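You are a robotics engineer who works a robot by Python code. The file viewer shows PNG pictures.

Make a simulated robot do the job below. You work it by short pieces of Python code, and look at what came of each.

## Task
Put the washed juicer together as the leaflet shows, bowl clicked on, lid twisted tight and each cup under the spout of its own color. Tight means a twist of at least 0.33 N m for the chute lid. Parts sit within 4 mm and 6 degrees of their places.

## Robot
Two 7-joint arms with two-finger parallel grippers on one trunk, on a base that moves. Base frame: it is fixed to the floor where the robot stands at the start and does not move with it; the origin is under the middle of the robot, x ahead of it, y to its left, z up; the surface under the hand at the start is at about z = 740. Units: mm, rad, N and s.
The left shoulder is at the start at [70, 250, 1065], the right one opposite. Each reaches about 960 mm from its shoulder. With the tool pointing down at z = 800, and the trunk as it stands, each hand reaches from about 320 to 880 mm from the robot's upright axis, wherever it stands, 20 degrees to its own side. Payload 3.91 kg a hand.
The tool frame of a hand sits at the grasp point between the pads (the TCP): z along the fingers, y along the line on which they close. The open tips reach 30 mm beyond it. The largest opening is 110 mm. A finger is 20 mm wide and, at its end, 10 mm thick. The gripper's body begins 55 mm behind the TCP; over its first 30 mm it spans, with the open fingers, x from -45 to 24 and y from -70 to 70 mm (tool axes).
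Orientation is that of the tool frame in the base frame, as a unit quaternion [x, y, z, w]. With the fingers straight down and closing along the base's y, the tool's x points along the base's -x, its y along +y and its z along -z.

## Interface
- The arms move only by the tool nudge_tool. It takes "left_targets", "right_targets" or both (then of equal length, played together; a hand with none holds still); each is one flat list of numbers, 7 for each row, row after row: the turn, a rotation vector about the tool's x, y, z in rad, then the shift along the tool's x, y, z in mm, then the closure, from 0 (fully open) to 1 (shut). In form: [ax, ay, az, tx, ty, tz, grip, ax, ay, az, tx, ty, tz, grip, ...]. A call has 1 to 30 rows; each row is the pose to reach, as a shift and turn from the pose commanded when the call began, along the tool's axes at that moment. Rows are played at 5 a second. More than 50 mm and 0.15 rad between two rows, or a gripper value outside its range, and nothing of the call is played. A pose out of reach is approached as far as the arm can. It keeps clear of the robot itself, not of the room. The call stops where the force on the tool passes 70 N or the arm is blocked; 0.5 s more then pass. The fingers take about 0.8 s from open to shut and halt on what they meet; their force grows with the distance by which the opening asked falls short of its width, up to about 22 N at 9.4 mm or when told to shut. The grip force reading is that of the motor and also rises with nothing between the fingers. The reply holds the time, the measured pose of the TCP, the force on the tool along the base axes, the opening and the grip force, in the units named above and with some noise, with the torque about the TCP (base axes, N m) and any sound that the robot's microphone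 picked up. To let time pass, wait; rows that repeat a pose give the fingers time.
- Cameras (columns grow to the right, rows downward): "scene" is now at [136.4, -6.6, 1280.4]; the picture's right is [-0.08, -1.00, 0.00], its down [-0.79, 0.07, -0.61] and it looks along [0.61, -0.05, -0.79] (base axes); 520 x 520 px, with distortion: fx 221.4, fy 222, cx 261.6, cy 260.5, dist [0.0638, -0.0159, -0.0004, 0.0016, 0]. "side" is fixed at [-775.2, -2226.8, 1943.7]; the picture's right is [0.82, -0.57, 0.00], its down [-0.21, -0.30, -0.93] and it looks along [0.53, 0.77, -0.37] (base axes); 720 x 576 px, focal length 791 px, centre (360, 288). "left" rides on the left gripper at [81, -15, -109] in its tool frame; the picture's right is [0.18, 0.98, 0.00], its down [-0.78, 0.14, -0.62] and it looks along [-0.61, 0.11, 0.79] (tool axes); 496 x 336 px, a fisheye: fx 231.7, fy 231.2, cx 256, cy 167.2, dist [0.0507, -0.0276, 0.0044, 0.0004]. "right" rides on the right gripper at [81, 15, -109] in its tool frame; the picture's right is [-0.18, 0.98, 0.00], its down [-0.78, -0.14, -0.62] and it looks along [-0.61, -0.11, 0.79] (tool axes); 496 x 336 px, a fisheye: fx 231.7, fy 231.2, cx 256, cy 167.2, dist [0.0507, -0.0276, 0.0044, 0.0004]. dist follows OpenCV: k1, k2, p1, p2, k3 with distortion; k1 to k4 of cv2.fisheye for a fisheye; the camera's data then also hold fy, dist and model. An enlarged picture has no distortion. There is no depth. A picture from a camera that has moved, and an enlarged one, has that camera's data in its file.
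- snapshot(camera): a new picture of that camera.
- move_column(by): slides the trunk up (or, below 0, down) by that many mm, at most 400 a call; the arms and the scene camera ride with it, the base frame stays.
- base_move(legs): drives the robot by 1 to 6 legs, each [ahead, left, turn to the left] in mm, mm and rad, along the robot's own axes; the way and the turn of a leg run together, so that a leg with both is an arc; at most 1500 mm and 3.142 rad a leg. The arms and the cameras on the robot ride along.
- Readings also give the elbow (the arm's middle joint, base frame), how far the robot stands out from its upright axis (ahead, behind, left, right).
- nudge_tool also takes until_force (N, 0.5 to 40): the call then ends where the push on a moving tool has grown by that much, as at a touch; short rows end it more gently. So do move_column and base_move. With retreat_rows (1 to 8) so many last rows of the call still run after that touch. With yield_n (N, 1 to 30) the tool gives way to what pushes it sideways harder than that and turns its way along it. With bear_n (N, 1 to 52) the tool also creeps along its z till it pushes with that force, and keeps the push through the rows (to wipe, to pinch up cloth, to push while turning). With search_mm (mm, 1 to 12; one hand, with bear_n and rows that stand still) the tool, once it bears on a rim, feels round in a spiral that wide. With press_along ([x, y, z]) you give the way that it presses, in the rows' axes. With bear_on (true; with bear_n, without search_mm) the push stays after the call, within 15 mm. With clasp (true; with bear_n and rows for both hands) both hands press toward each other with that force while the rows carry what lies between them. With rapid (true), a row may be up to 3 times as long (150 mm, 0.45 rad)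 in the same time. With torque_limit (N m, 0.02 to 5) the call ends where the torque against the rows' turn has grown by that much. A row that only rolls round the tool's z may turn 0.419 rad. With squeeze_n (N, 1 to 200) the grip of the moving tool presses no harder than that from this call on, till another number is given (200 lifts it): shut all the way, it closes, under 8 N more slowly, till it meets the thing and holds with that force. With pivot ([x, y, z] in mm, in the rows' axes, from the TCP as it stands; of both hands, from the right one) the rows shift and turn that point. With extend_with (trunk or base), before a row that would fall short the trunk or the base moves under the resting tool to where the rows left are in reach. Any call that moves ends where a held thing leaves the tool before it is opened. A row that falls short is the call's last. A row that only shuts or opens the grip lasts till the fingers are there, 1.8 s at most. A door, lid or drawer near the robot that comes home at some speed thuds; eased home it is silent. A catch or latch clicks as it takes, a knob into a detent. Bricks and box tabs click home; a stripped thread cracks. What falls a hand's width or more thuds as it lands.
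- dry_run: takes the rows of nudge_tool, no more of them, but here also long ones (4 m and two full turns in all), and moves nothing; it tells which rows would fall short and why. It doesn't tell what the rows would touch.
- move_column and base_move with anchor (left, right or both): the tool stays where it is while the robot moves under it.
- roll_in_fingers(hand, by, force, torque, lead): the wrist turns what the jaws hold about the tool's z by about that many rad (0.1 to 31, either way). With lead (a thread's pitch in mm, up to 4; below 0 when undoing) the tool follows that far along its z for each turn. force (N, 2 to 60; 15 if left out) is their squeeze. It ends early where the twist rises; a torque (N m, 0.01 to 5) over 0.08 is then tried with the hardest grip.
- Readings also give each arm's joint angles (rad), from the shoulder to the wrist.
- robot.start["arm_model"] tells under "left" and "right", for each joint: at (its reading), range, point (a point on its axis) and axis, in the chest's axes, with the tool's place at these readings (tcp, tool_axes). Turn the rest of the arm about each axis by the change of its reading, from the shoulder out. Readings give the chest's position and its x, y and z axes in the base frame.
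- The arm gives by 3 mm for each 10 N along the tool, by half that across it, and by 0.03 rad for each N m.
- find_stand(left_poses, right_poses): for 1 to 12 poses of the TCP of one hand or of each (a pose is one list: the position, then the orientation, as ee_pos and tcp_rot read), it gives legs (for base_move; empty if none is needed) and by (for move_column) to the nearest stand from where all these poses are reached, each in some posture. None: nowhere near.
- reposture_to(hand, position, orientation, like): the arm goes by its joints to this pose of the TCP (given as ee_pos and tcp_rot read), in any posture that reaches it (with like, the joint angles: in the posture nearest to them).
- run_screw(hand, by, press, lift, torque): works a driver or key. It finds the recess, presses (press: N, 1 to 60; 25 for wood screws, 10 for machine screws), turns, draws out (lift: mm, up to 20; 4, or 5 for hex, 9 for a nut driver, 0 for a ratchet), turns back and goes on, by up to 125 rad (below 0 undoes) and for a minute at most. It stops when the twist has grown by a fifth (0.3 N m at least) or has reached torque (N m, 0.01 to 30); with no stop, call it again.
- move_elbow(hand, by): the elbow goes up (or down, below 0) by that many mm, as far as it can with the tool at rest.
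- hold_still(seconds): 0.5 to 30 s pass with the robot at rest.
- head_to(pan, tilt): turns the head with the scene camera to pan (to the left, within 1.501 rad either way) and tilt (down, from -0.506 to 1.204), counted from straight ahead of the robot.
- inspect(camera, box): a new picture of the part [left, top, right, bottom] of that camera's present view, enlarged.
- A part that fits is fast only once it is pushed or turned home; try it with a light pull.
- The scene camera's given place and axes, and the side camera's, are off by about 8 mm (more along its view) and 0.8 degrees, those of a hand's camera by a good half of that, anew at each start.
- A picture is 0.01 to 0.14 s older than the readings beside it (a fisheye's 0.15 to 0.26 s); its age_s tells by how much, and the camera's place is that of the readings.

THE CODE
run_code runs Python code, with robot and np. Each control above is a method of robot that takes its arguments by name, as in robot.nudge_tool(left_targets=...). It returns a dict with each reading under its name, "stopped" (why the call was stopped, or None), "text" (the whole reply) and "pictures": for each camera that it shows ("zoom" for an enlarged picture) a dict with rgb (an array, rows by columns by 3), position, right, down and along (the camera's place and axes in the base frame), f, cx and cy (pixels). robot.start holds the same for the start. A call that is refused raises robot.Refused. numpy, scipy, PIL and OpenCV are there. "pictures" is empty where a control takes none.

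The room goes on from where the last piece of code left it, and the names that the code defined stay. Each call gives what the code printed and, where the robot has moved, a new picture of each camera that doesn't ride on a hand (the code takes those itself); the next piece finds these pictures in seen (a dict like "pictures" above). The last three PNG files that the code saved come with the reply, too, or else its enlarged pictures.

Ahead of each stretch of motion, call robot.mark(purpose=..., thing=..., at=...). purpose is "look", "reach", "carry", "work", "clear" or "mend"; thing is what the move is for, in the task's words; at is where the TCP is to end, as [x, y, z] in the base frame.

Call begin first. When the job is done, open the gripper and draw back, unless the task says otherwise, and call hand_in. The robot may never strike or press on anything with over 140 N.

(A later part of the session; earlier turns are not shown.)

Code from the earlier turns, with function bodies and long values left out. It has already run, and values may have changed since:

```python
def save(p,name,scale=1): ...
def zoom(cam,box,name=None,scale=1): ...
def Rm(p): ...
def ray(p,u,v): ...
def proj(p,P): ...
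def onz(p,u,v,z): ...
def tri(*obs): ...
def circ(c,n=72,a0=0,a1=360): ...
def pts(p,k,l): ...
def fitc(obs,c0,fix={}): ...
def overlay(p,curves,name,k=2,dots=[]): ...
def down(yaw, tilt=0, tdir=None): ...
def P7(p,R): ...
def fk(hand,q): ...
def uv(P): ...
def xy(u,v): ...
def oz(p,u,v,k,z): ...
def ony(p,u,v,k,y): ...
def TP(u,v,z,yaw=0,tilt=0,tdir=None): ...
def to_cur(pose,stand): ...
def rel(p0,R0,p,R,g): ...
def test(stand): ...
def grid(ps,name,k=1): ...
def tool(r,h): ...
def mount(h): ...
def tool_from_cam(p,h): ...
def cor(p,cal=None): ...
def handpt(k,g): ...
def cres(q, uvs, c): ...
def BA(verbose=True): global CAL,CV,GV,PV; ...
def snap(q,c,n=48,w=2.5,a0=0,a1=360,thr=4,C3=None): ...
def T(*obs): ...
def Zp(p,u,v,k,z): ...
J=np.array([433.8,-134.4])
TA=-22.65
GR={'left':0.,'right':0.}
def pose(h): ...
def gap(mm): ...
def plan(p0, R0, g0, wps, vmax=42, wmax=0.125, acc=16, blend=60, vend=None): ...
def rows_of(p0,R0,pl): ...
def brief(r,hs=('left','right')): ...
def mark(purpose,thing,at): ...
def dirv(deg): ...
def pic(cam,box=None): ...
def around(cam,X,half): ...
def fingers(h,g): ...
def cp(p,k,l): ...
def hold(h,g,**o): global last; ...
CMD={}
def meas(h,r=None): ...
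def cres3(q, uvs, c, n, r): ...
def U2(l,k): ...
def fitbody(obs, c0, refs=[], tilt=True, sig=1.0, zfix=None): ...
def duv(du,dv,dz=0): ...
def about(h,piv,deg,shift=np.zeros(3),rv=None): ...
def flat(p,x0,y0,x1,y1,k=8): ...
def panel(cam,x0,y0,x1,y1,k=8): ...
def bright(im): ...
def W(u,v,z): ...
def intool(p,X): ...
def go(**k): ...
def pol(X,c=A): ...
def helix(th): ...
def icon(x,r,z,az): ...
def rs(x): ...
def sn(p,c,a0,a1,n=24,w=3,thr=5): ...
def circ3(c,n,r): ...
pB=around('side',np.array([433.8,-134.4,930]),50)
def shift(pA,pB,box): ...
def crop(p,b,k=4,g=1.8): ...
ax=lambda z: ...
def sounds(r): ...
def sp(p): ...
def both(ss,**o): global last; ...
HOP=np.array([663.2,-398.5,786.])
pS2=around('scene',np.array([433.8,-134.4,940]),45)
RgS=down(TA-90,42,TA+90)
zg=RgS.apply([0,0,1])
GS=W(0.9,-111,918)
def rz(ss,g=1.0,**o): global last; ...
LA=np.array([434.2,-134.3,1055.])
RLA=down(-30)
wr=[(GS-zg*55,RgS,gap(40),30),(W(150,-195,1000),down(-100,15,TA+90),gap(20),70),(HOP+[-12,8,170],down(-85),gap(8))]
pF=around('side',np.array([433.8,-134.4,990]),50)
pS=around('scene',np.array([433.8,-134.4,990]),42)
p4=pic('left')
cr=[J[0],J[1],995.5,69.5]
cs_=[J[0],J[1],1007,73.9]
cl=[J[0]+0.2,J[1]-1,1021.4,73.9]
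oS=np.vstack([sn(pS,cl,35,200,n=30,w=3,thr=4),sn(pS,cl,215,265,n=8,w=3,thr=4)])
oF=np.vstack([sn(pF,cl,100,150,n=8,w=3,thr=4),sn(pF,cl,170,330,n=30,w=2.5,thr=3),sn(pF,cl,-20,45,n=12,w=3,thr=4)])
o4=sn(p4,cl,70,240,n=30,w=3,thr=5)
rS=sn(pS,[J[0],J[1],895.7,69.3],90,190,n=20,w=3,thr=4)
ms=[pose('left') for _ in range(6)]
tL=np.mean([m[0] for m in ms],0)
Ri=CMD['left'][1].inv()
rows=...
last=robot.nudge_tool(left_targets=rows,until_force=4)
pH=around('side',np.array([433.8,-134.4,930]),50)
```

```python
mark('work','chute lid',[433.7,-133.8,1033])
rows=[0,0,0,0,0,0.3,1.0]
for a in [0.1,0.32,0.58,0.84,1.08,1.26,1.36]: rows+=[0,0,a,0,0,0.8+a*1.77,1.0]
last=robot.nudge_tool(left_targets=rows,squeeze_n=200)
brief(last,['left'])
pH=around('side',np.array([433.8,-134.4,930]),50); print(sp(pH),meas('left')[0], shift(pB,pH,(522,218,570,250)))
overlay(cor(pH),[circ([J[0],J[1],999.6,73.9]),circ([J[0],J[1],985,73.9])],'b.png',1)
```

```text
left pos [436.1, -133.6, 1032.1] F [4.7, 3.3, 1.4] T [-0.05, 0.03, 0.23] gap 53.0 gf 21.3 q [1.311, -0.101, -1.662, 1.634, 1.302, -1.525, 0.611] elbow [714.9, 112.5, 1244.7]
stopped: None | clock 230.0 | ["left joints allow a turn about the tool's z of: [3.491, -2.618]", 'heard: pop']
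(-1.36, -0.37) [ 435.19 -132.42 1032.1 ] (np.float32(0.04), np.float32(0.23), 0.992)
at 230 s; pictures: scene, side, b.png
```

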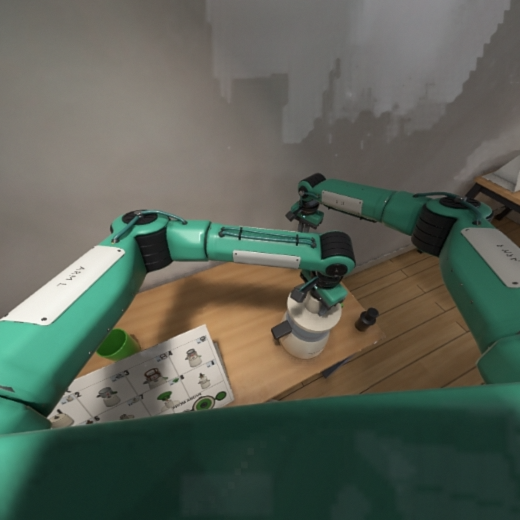

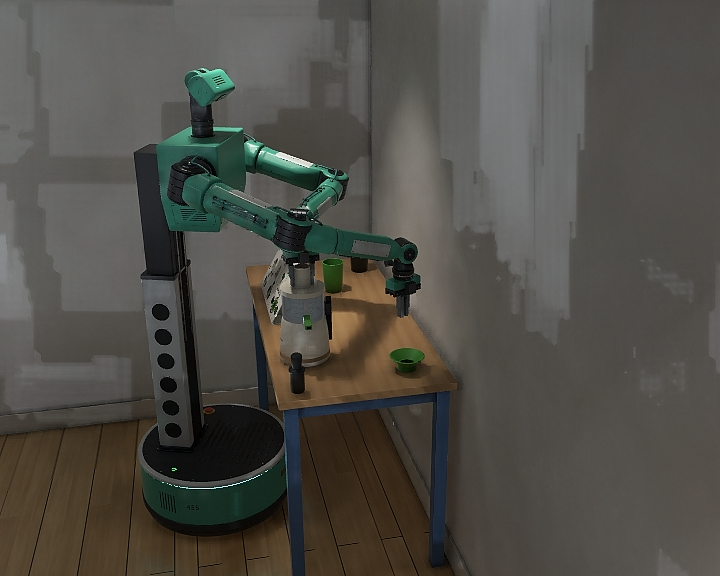

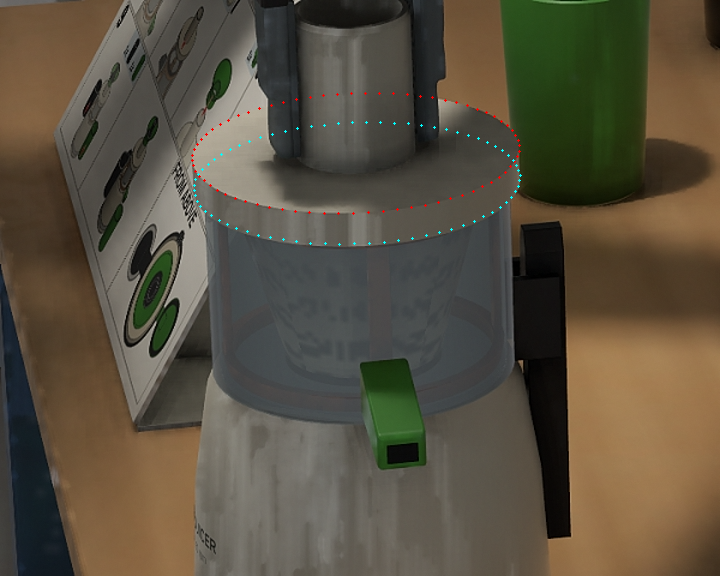

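```python
mark('work','chute lid',[434.5,-133.5,1032.5])
CMD['left']=meas('left'); ang=1.36
def twist(a,dz=0.0,fix=True,n=2):
    global last,ang
    F=np.array(last['left_wrist_force']); R=tool(last,'left')[1]
    d=R.inv().apply(np.r_[F[:2]/6.5*fix,-dz])
    last=robot.nudge_tool(left_targets=[0,0,float(a),*[float(x) for x in d],1.0]*n); ang+=a
    p=around('side',np.array([433.8,-134.4,930]),50)
    print(round(ang,2),'F',last['left_wrist_force'],'T',last['left_ft_torque'],last['left_ee_pos'],sp(p),'post',shift(pB,p,(522,218,570,250))[:2],sounds(last),last['clock'])
    return p
for k in range(4):
    pH=twist(0.05,0.25)
    if last['left_ft_torque'][2]>0.40: break
save(pH,'b.png')
```

```text
1.41 F [4.1, 1.2, 3.5] T [-0.02, 0.03, 0.29] [436.2, -133.5, 1032.0] (-1.38, -0.34) post (np.float32(0.04), np.float32(0.23)) [] 230.5
1.46 F [3.8, 2.3, 2.2] T [-0.01, 0.03, 0.31] [436.3, -133.6, 1031.9] (-1.4, -0.33) post (np.float32(0.04), np.float32(0.25)) [] 231.1
1.51 F [2.1, -0.6, 3.2] T [-0.01, 0.08, 0.34] [436.5, -133.2, 1031.7] (-1.76, -0.21) post (np.float32(0.05), np.float32(0.25)) [] 231.8
1.56 F [2.1, -1.0, 5.7] T [-0.13, 0.01, 0.36] [436.5, -132.6, 1032.8] (-2.34, -0.1) post (np.float32(0.04), np.float32(0.26)) [] 232.2
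at 232 s; pictures: scene, side, b.png
```

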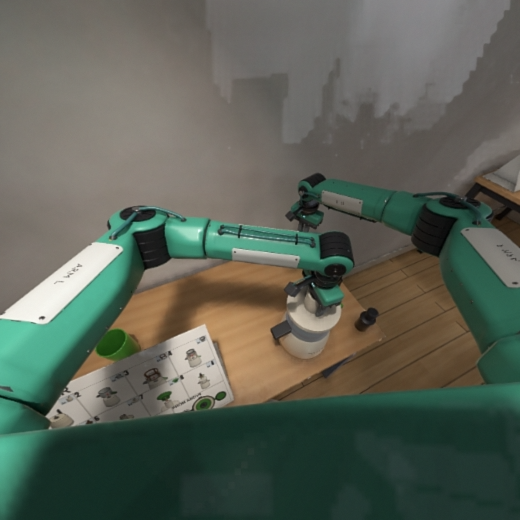

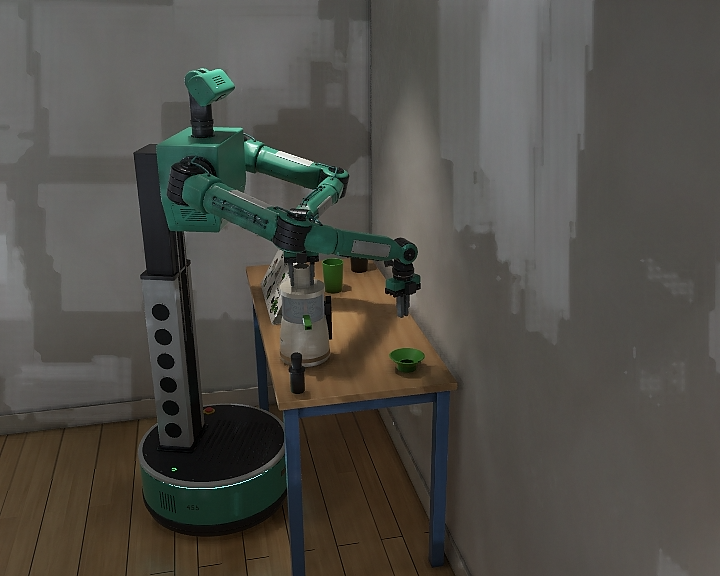

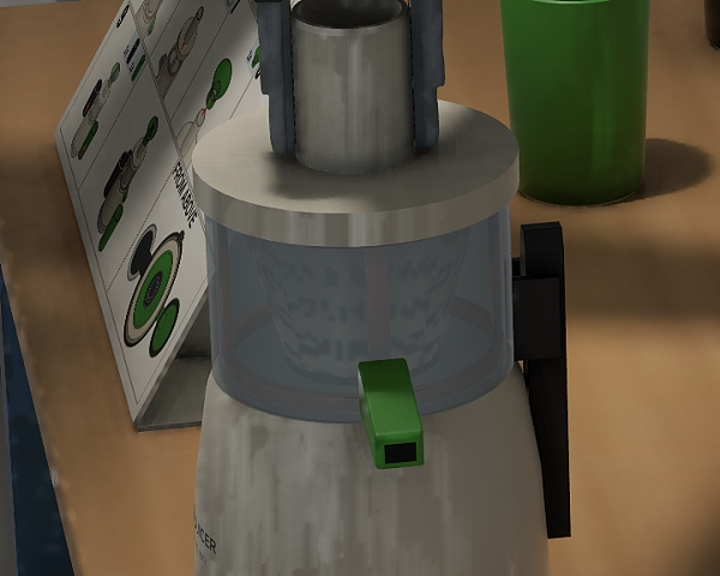

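```python
for k in range(2):
    pH=twist(0.11,0.2,n=3)
    if last['left_ft_torque'][2]>0.44: break
save(pH,'b.png')
```

```text
1.67 F [-0.3, 1.3, 2.9] T [0.06, -0.07, 0.91] [436.7, -132.2, 1032.7] (-4.2, 0.17) post (np.float32(0.05), np.float32(0.26)) [] 232.9
at 233 s; pictures: scene, side, b.png
```

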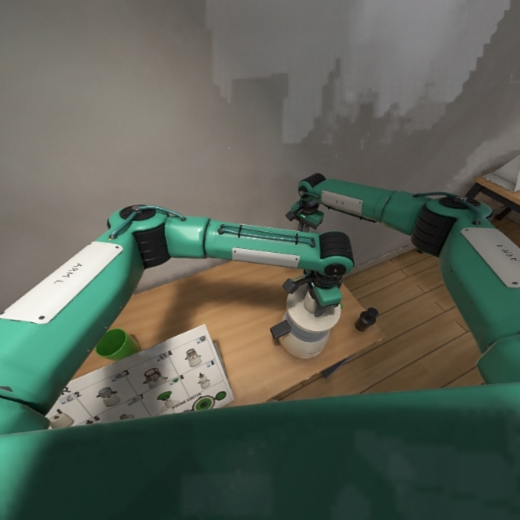

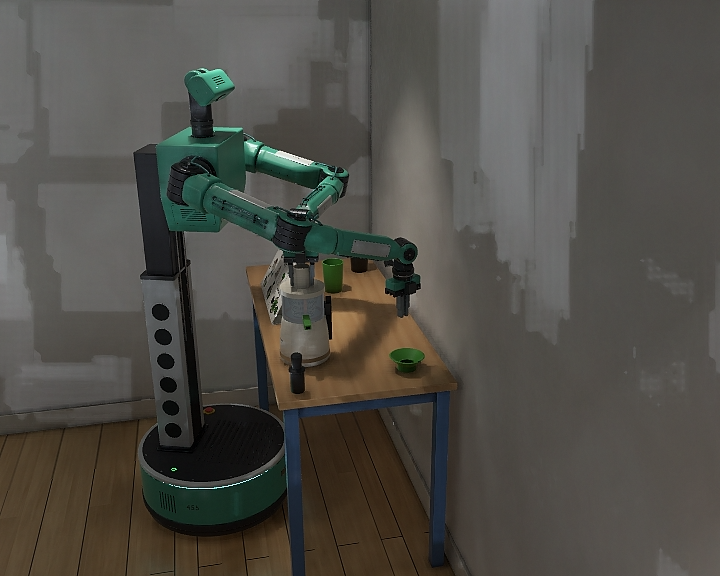

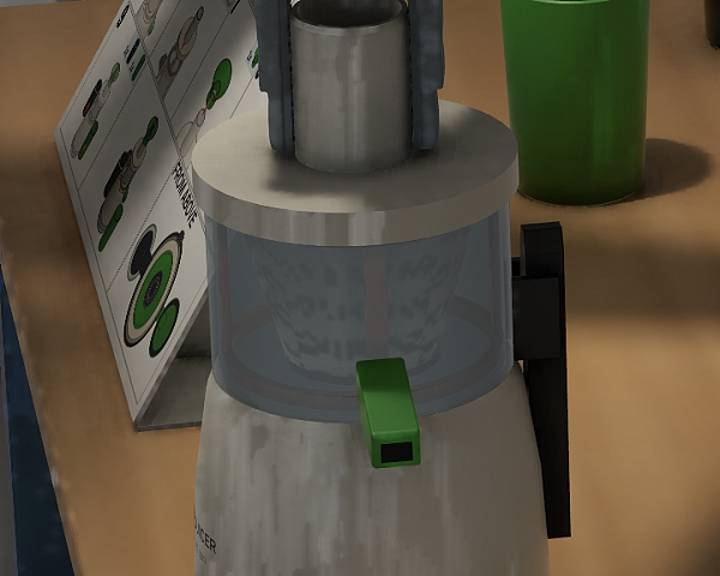

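```python
def st2(a=0,dz=0,d=(0,0),n=2):
    global last,ang
    R=tool(last,'left')[1]; dd=R.inv().apply(np.r_[d,dz])
    last=robot.nudge_tool(left_targets=[0,0,float(a),*[float(x) for x in dd],1.0]*n); ang+=a
    p=around('side',np.array([433.8,-134.4,930]),50)
    print(round(ang,3),'F',last['left_wrist_force'],'T',last['left_ft_torque'],last['left_ee_pos'],'spout',sp(p),'fork',[float(x) for x in shift(pB,p,(512,345,566,368))[:2]],'lidF',[float(x) for x in shift(pT,p,(235,205,470,252))[:2]],sounds(last),last['clock'])
    return p
pT=pH
mark('work','bowl',[436,-133,1033])
pH=st2(a=-0.045,dz=1.0)
save(pH,'b.png')
```

```text
1.625 F [-0.5, -0.3, 0.6] T [-0.07, -0.12, -0.14] [436.7, -132.4, 1032.7] spout (-3.7, 0.16) fork [-0.6100000143051147, 0.009999999776482582] lidF [-0.029999999329447746, 0.03999999910593033] [] 233.6
at 234 s; pictures: scene, side, b.png
```

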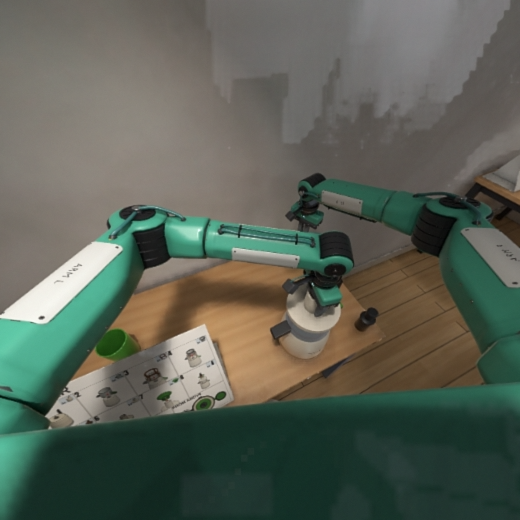

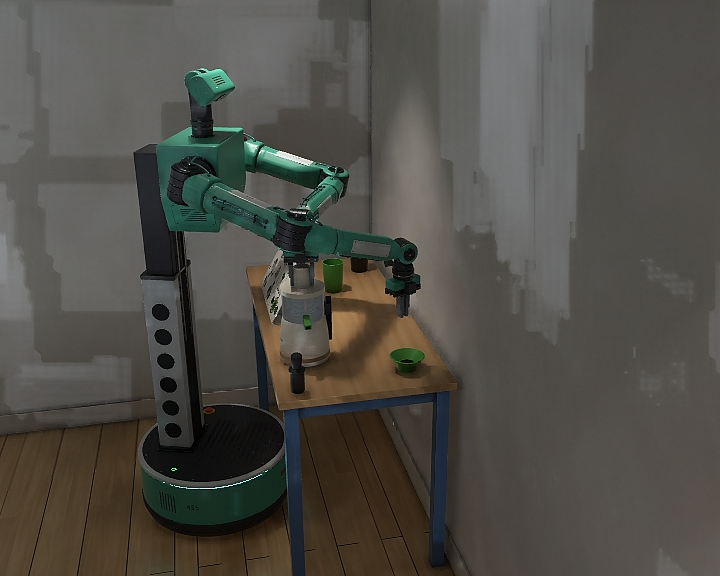

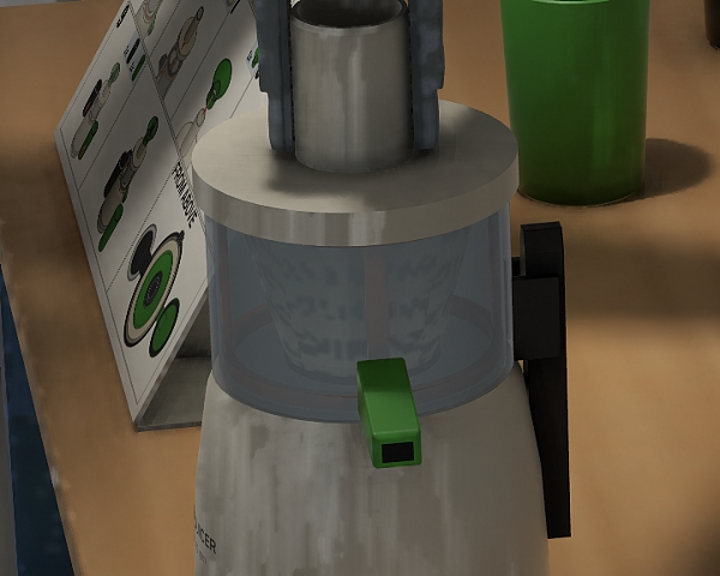

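```python
pT=pH
for k,dz in enumerate([1.8,0.7,0.5,0.5,0.5,0.5]):
    pH=st2(a=0.004 if k==0 else 0,dz=dz,n=3)
    if sounds(last) or sp(pH)[1]>0.45 or last['left_wrist_force'][2]<-9.5: break
save(pH,'b.png')
```

```text
1.629 F [-2.0, -0.5, -3.2] T [-0.08, 0.01, -0.03] [436.8, -132.6, 1032.7] spout (-2.34, 0.21) fork [-0.4399999976158142, 0.05000000074505806] lidF [-0.23000000417232513, 0.029999999329447746] [] 234.3
1.629 F [-0.3, 0.4, -3.7] T [-0.02, -0.04, 0.0] [436.8, -132.6, 1032.7] spout (-2.31, 0.21) fork [-0.4000000059604645, 0.029999999329447746] lidF [0.07999999821186066, 0.009999999776482582] [] 235.0
1.629 F [0.2, 0.1, -5.7] T [0.01, 0.01, 0.03] [436.1, -133.9, 1032.7] spout (-2.08, -0.07) fork [-0.38999998569488525, 0.18000000715255737] lidF [0.5199999809265137, 0.6399999856948853] [] 235.7
1.629 F [0.5, 0.7, -5.6] T [-0.02, 0.04, 0.01] [436.0, -134.3, 1034.9] spout (-1.88, 1.54) fork [-0.38999998569488525, -2.619999885559082] lidF [0.3499999940395355, -2.759999990463257] [] 236.4
at 236 s; pictures: scene, side, b.png
```

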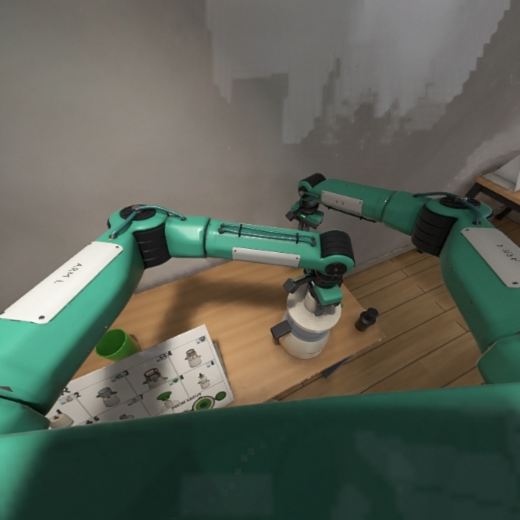

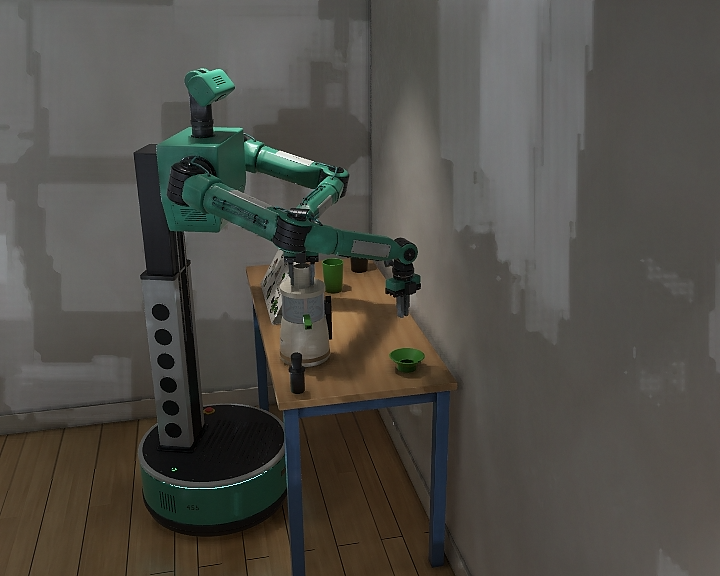

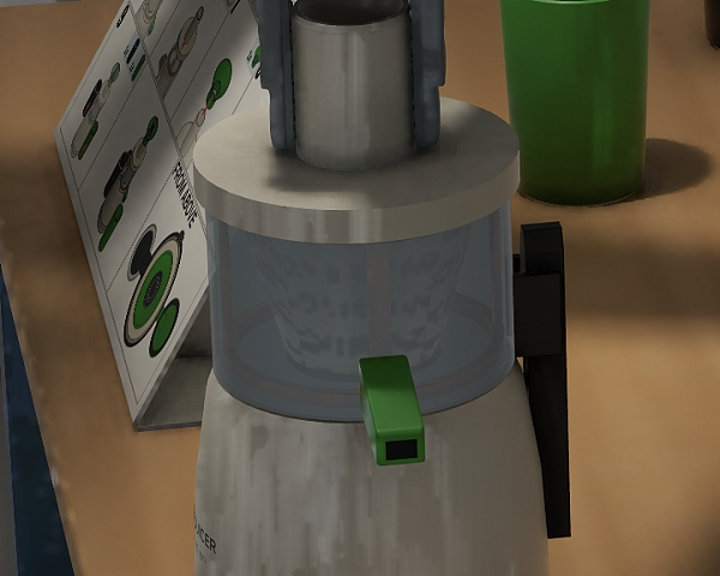

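```python
overlay(cor(pS2),[circ([J[0],J[1],996.8,69.5]),circ([J[0],J[1],897,69.3]),circ([J[0],J[1],741,84])],'a.png',2)
pS3=around('scene',np.array([433.8,-134.4,940]),45)
overlay(cor(pS3),[circ([J[0],J[1],1001,73.9]),circ([J[0],J[1],897,69.3]),circ([J[0],J[1],741,84])],'c.png',2)
```

```text
at 236 s; pictures: a.png, c.png
```

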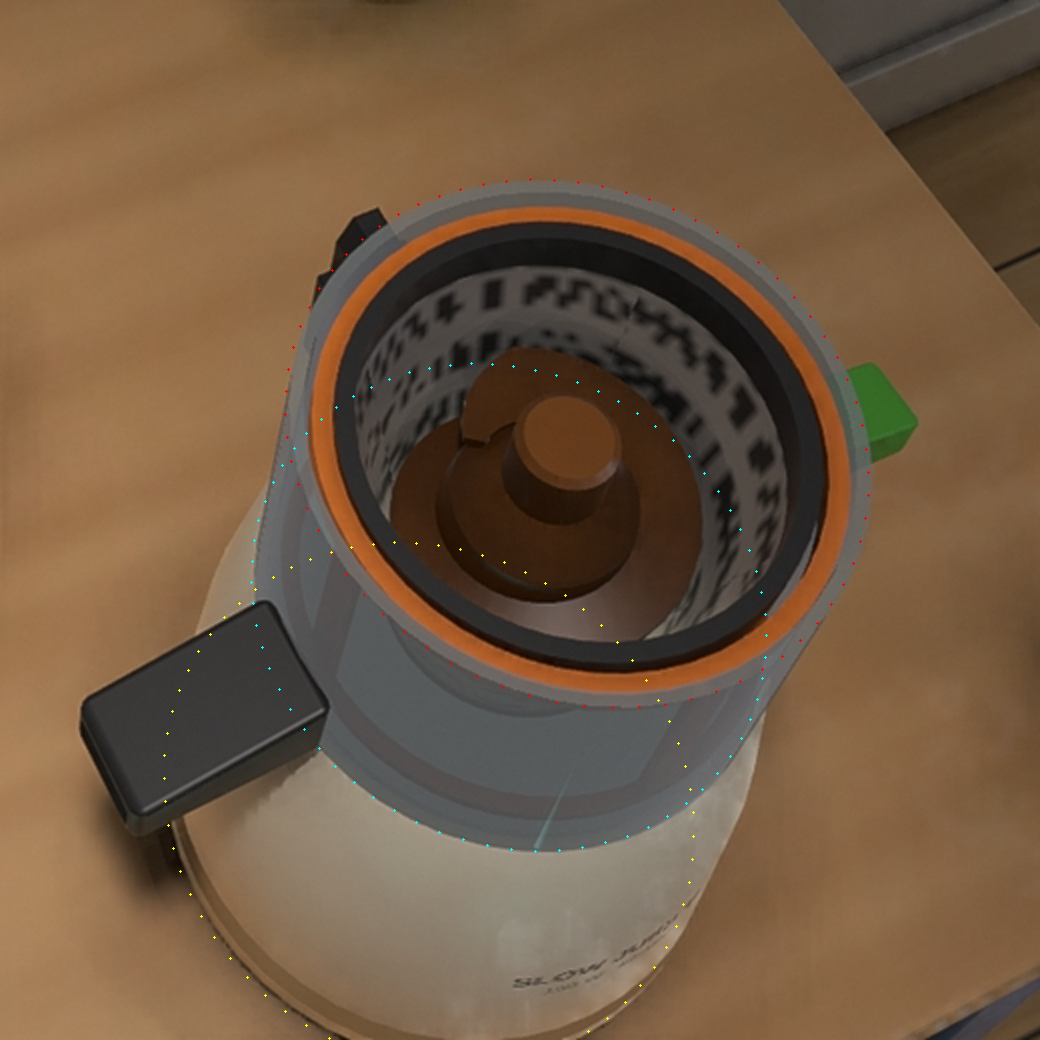

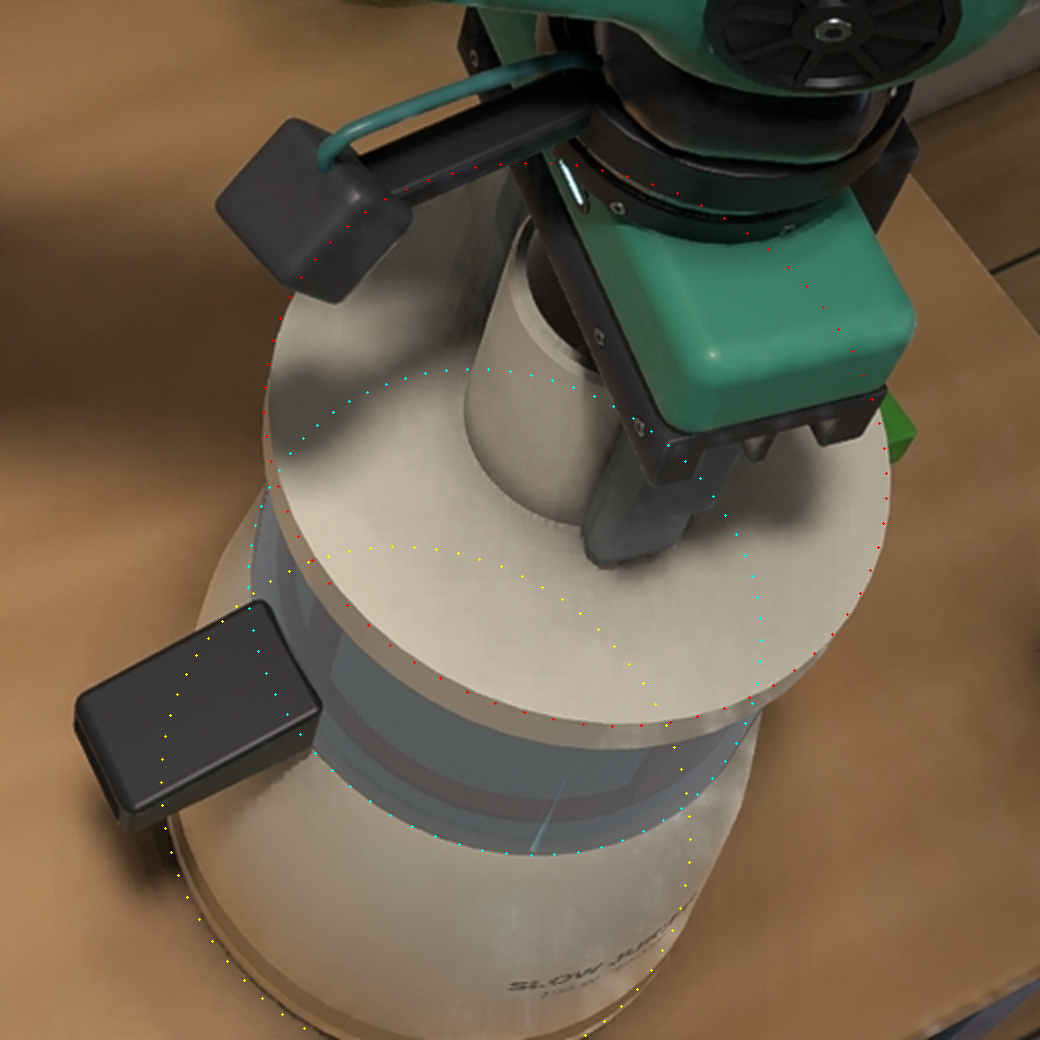

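```python
mark('mend','bowl',[436,-134,1033.5])
pH=st2(a=-0.015,dz=1.5,n=2)
for k in range(9):
    pH=st2(dz=-0.6,n=2)
    if sounds(last) or sp(pH)[1]<0.25 or last['left_wrist_force'][2]>6: break
save(pH,'b.png')
```

```text
1.614 F [-0.3, 0.0, -6.8] T [0.02, 0.02, -0.01] [436.0, -133.1, 1034.9] spout (-0.56, 2.48) fork [-0.3799999952316284, -4.980000019073486] lidF [0.8999999761581421, -4.590000152587891] [] 236.9
1.614 F [0.5, 1.0, -7.1] T [0.01, 0.03, -0.01] [436.0, -133.1, 1034.8] spout (-0.61, 2.24) fork [-0.3499999940395355, -4.630000114440918] lidF [1.7599999904632568, -4.039999961853027] [] 237.4
1.614 F [0.0, 0.1, -5.5] T [0.01, 0.01, 0.01] [436.8, -133.7, 1035.2] spout (-1.05, 1.74) fork [-1.0199999809265137, -3.569999933242798] lidF [0.10999999940395355, -2.9600000381469727] [] 237.9
1.614 F [-0.2, 0.8, -4.0] T [-0.07, -0.03, 0.0] [436.9, -133.9, 1034.8] spout (-0.87, 1.26) fork [-0.5299999713897705, -2.690000057220459] lidF [0.5600000023841858, -2.0199999809265137] [] 238.4
1.614 F [0.3, -0.3, -4.3] T [-0.04, -0.01, 0.01] [437.0, -133.9, 1034.8] spout (-0.75, 1.29) fork [-0.3499999940395355, -2.359999895095825] lidF [1.1200000047683716, -2.0199999809265137] [] 238.9
1.614 F [0.0, 0.5, -3.5] T [-0.06, -0.02, 0.02] [435.5, -132.7, 1033.5] spout (-0.88, 1.33) fork [-0.7200000286102295, -2.5299999713897705] lidF [-0.18000000715255737, -1.9299999475479126] [] 239.6
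1.614 F [-0.6, -2.1, -0.3] T [-0.18, -0.01, 0.03] [436.5, -132.4, 1033.2] spout (-1.22, 1.49) fork [-1.0, -2.5999999046325684] lidF [1.2400000095367432, -2.1600000858306885] [] 240.7
1.614 F [1.5, -1.9, 0.1] T [-0.14, 0.18, -0.05] [435.8, -133.1, 1032.6] spout (-1.3, 0.95) fork [-0.8600000143051147, -1.809999942779541] lidF [-0.009999999776482582, -1.159999966621399] ['heard: snap'] 241.2
at 241 s; pictures: scene, side, b.png
```

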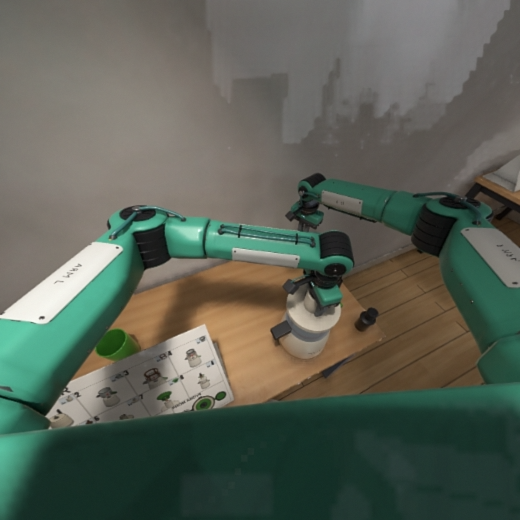

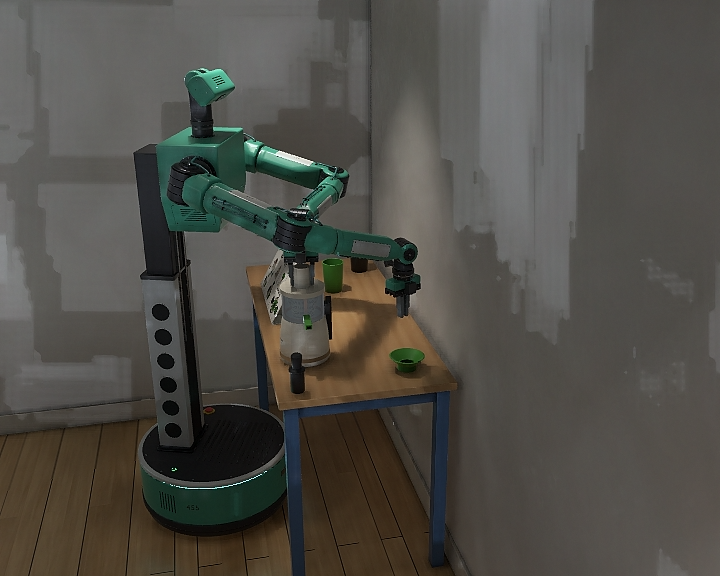

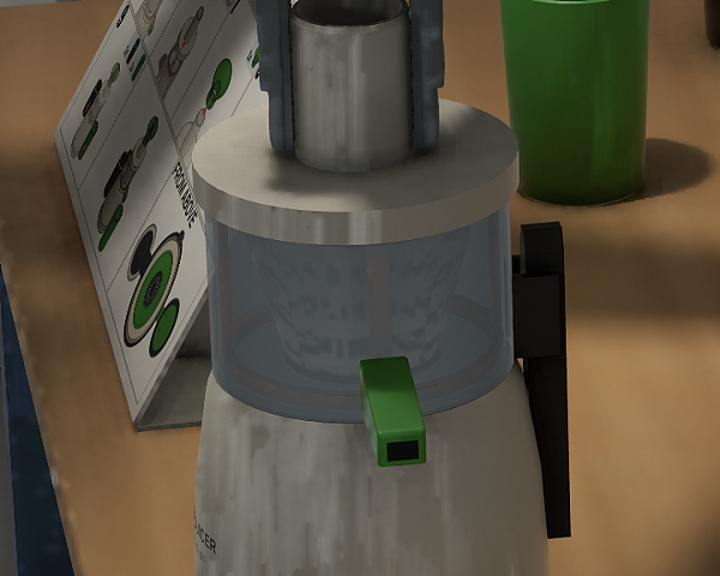

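```python
def look(n=1):
    out=[]
    for i in range(n):
        p=around('side',np.array([433.8,-134.4,930]),50); out.append((sp(p),round(-float(shift(pB,p,(512,345,566,368))[1])/1.96,2)))
    return out
for i in range(2):
    last=robot.hold_still(seconds=0.5)
    print(last['left_wrist_force'],last['left_ft_torque'],last['left_ee_pos'],look(2),sounds(last),last['clock'])
save(pic('left'),'d.png',1)
```

```text
[0.5, -1.8, 0.0] [-0.13, 0.1, -0.02] [435.8, -133.1, 1032.6] [((-0.66, 0.45), 0.3), ((-0.66, 0.45), 0.31)] [] 241.7
[0.8, -1.6, 0.7] [-0.06, 0.02, 0.0] [435.8, -133.1, 1032.6] [((-0.66, 0.45), 0.29), ((-0.66, 0.45), 0.29)] [] 242.2
at 242 s; pictures: scene, side, d.png
```

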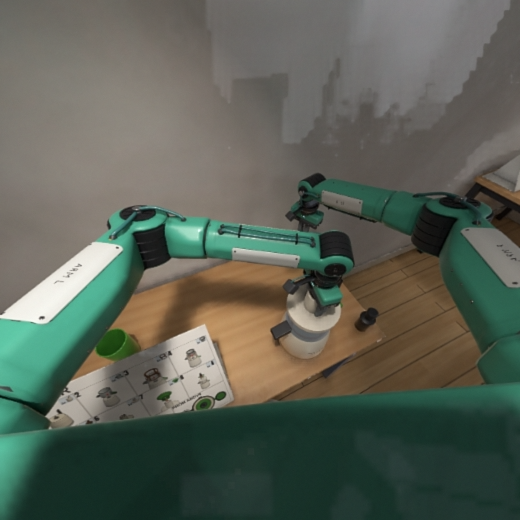

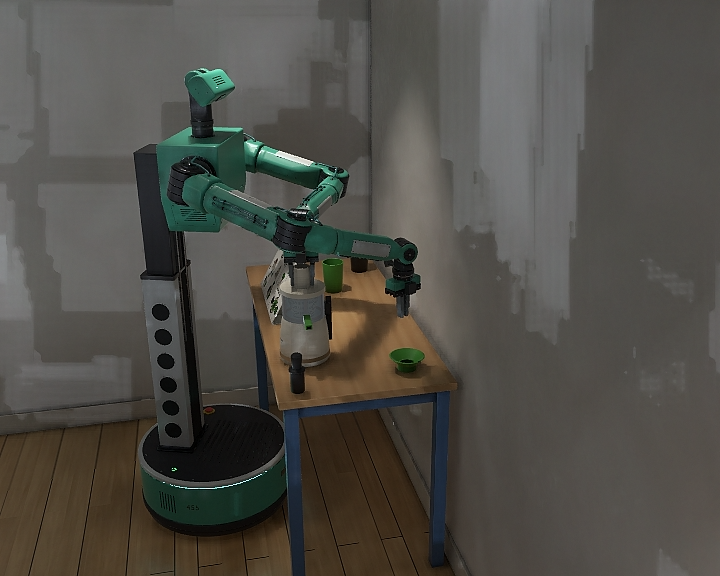

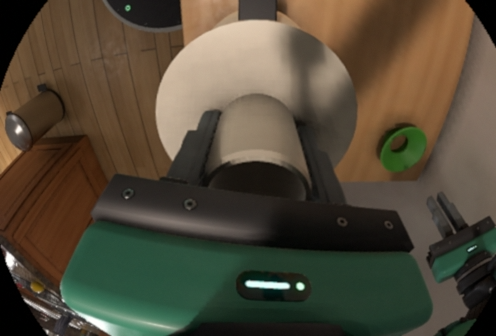

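```python
mark('clear','chute lid',[435.8,-133.1,1032.6])
rows=[]
for g in [44,47.3,50.6,54,60,72]: rows+=[0,0,0,0,0,0,gap(g)]
last=robot.nudge_tool(left_targets=rows); GR['left']=gap(72)
brief(last,['left']); print(look(2))
save(pic('left'),'d.png',1)
```

```text
left pos [435.5, -132.8, 1032.7] F [-0.3, -0.6, -0.3] T [-0.01, 0.0, 0.04] gap 72.6 gf 0.0 q [1.333, -0.101, -1.684, 1.639, 1.321, -1.503, 0.356] elbow [715.7, 110.0, 1255.5]
stopped: None | clock 244.4 | ["left joints allow a turn about the tool's z of: [3.316, -2.967]"]
[((-0.67, 0.45), 0.28), ((-0.67, 0.45), 0.28)]
at 244 s; pictures: scene, side, d.png
```

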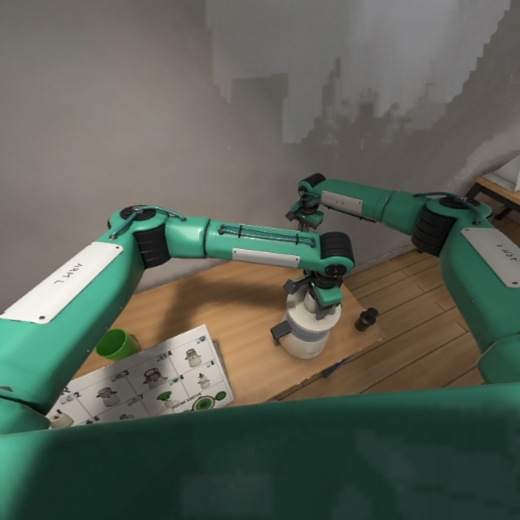

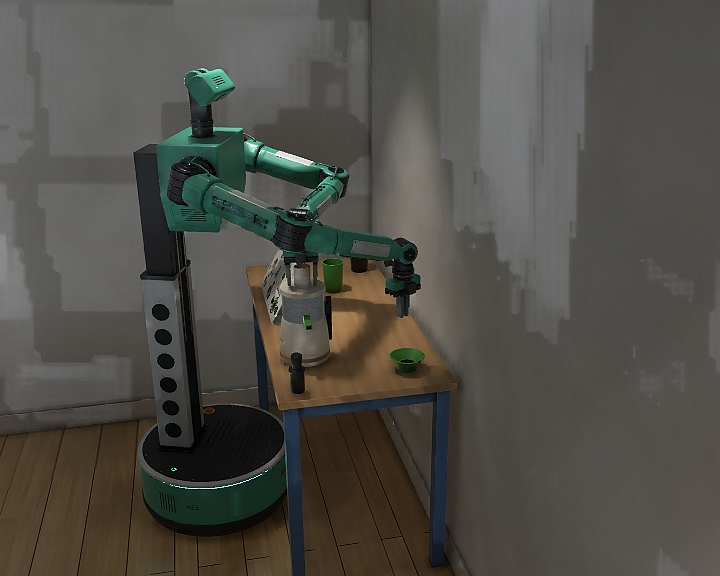

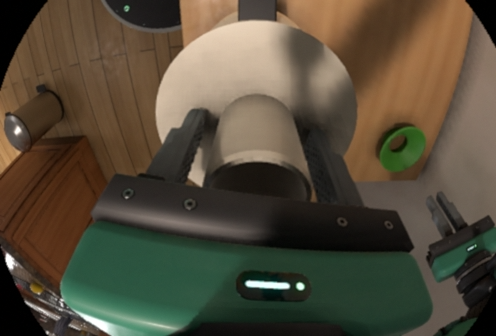

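```python
pR=around('right',HOP,55)
pD_=around('side',HOP+[0,0,-15],32)
overlay(cor(pR),[circ([*HOP,57.8]),circ([HOP[0],HOP[1],762,23])],'c.png',2)
overlay(cor(pD_),[circ([*HOP,57.8]),circ([HOP[0],HOP[1],740.5,32])],'b.png',1)
PU=np.array([295,-323,866.])
pP=around('side',PU+[0,0,-60],32); pP2=around('scene',PU+[0,0,-60],24)
overlay(cor(pP),[circ([*PU,18]),circ([PU[0],PU[1],815,26]),circ([PU[0],PU[1],740.5,22])],'a.png',2)
```

```text
at 244 s; pictures: c.png, b.png, a.png
```

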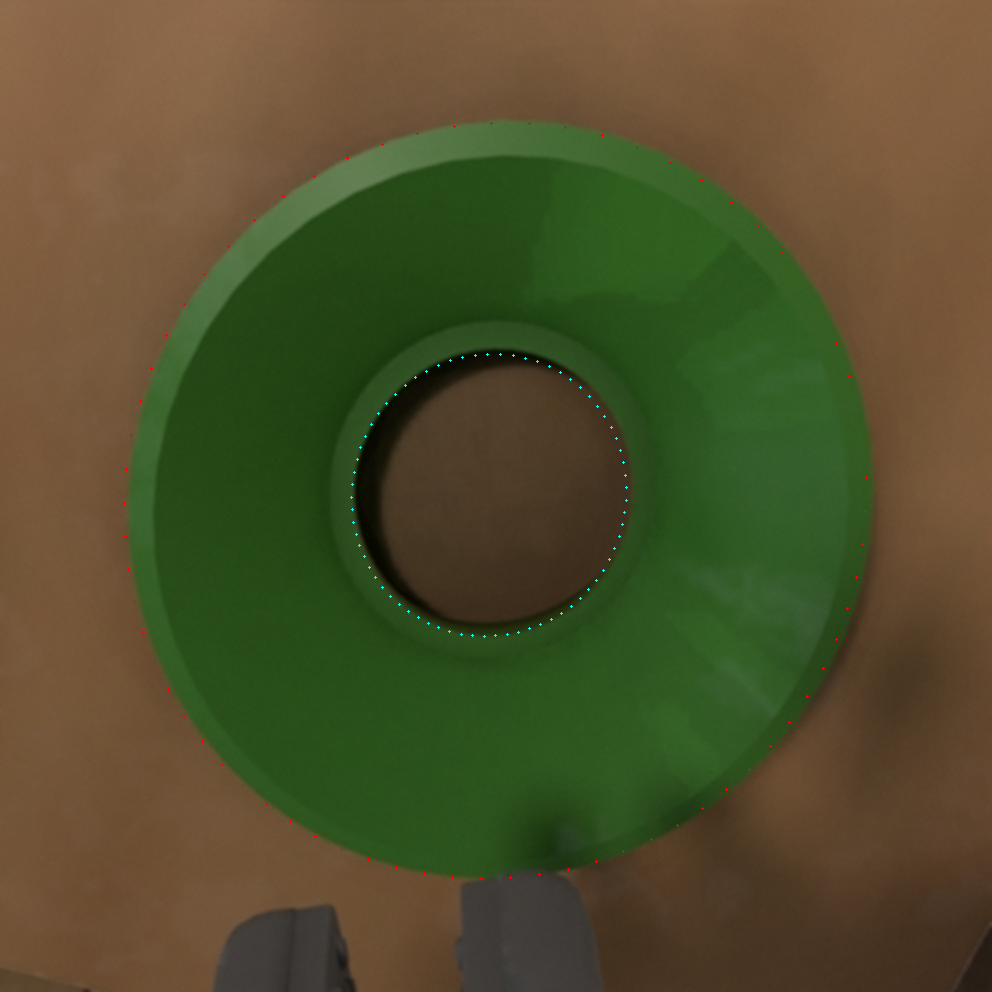

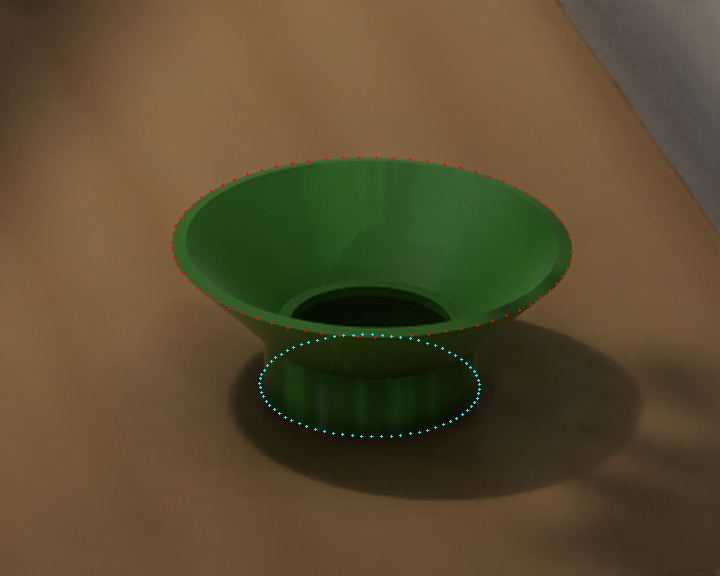

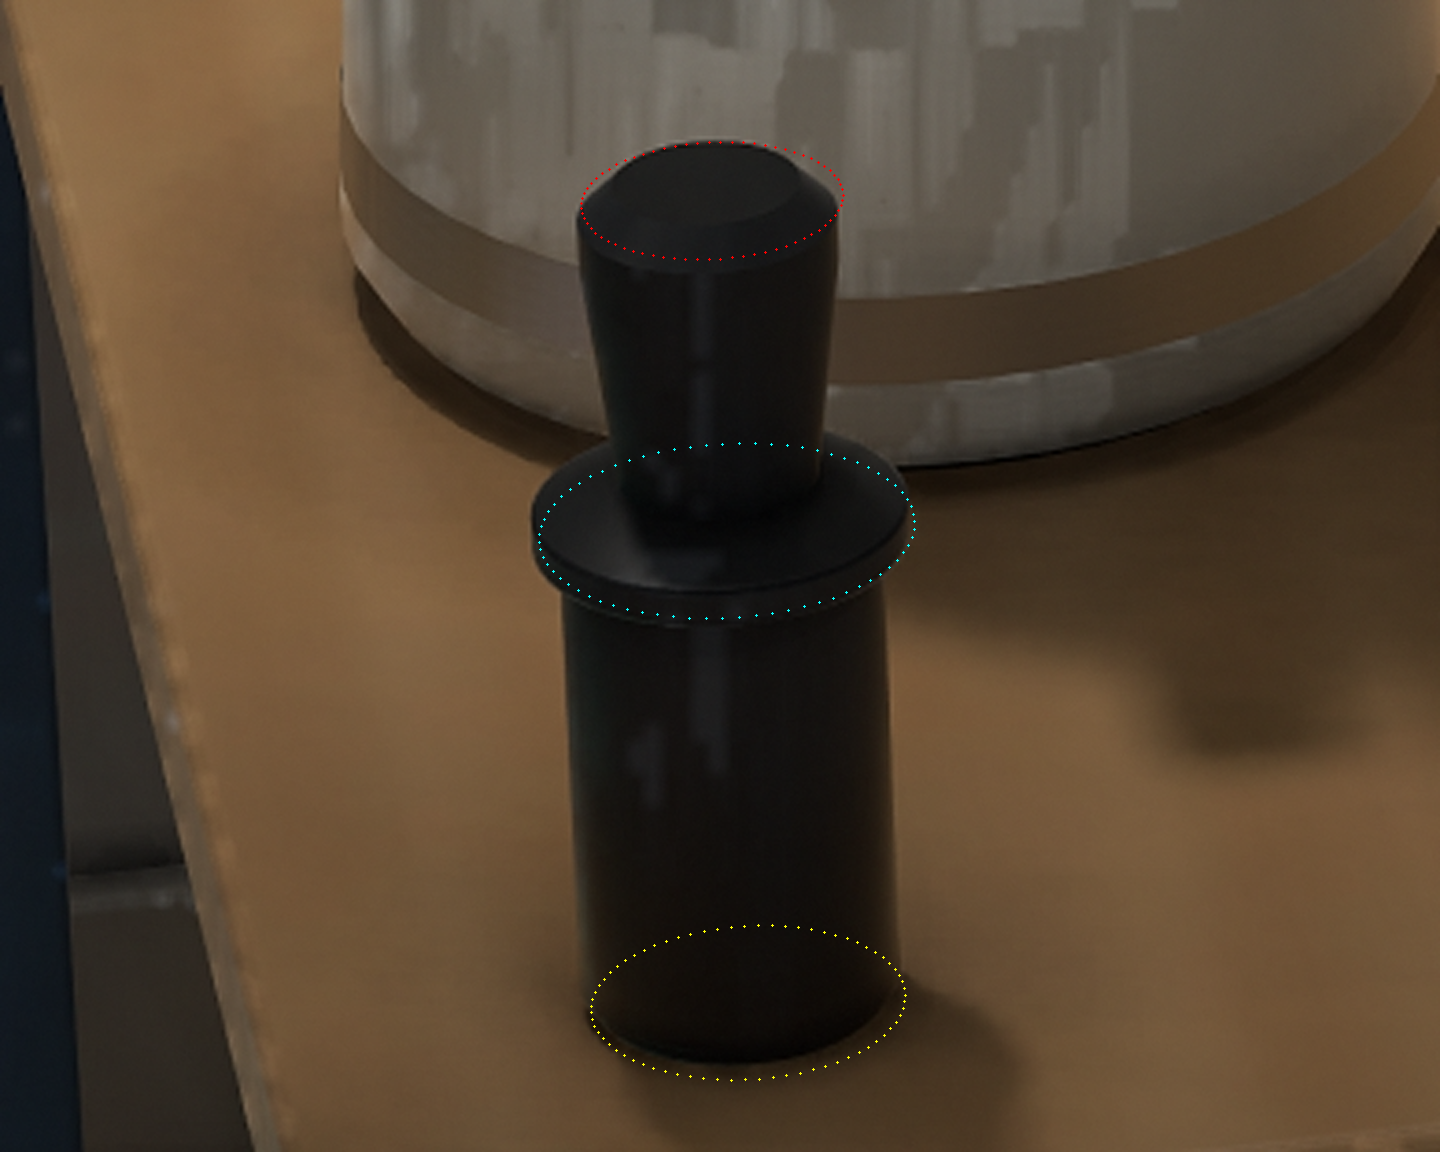

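```python
c=[*HOP,57.8]
x=fitbody([(pR,sn(pR,c,0,360,n=48,w=4,thr=4),0,57.8),(pD_,sn(pD_,c,0,360,n=48,w=3,thr=3),0,57.8)],HOP.copy(),tilt=False)
o=sn(pR,c,0,360,n=48,w=4,thr=4); print(fitc([(cor(pR),*q) for q in o],c,{2:786}) if False else '')
HG=np.array([x[0],x[1],785.5])
BC=np.array([1062.6,454.0,863.7]); GC=np.array([840.8,319.7,863.6])
pC1=around('side',BC+[0,0,-50],28); overlay(cor(pC1),[circ([*BC,42.5])],'a.png',1)
pC2=around('side',GC+[0,0,-50],28); overlay(cor(pC2),[circ([*GC,42.8])],'b.png',1)
CMD['left']=meas('left'); t0,R0=CMD['left']; yaw0=np.degrees(np.arctan2(*(R0.apply([-1,0,0])[[1,0]]))); print(yaw0)
RbC=down(0,25,0); zc=RbC.apply([0,0,1]); BCG=BC+[0,0,-4]
wl=[(t0+[0,0,92],R0,gap(76),18),(W(190,190,1120),down(-90),gap(90),90),(W(300,560,1060),down(-30,15,-10),gap(105),90),(BCG-zc*95,RbC,gap(108))]
wr=[(HG+[0,0,55],down(-85),gap(9),30),(HG,down(-85),gap(9))]
go(left=wl,right=wr,then={'right':gap(29)},dry=True)
```

```text
centre [ 663.68 -398.3   785.79] uv [ 313.78 -155.02] lean deg x,y [0. 0.] cam shifts [-0.31  0.05 -0.35  0.1  -0.02  0.12] rms 0.17

-122.67071686253458
DRY 27 rows: right hand would fall short: row 6, 7, 8, 9, 10, 11, 12, 13, 14, 15, 16, 17, 18, 19, 20, 21, 22, 23, 24, 25, 26, 27 (row 6: the arm is stretched; short by 10.0 mm and 0.0 rad; the last pose is in reach with the trunk moved by -50.0 mm; with extend_with the robot looks for a place from which the rows are in reach)
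at 244 s; pictures: scene, side, a.png, b.png
```

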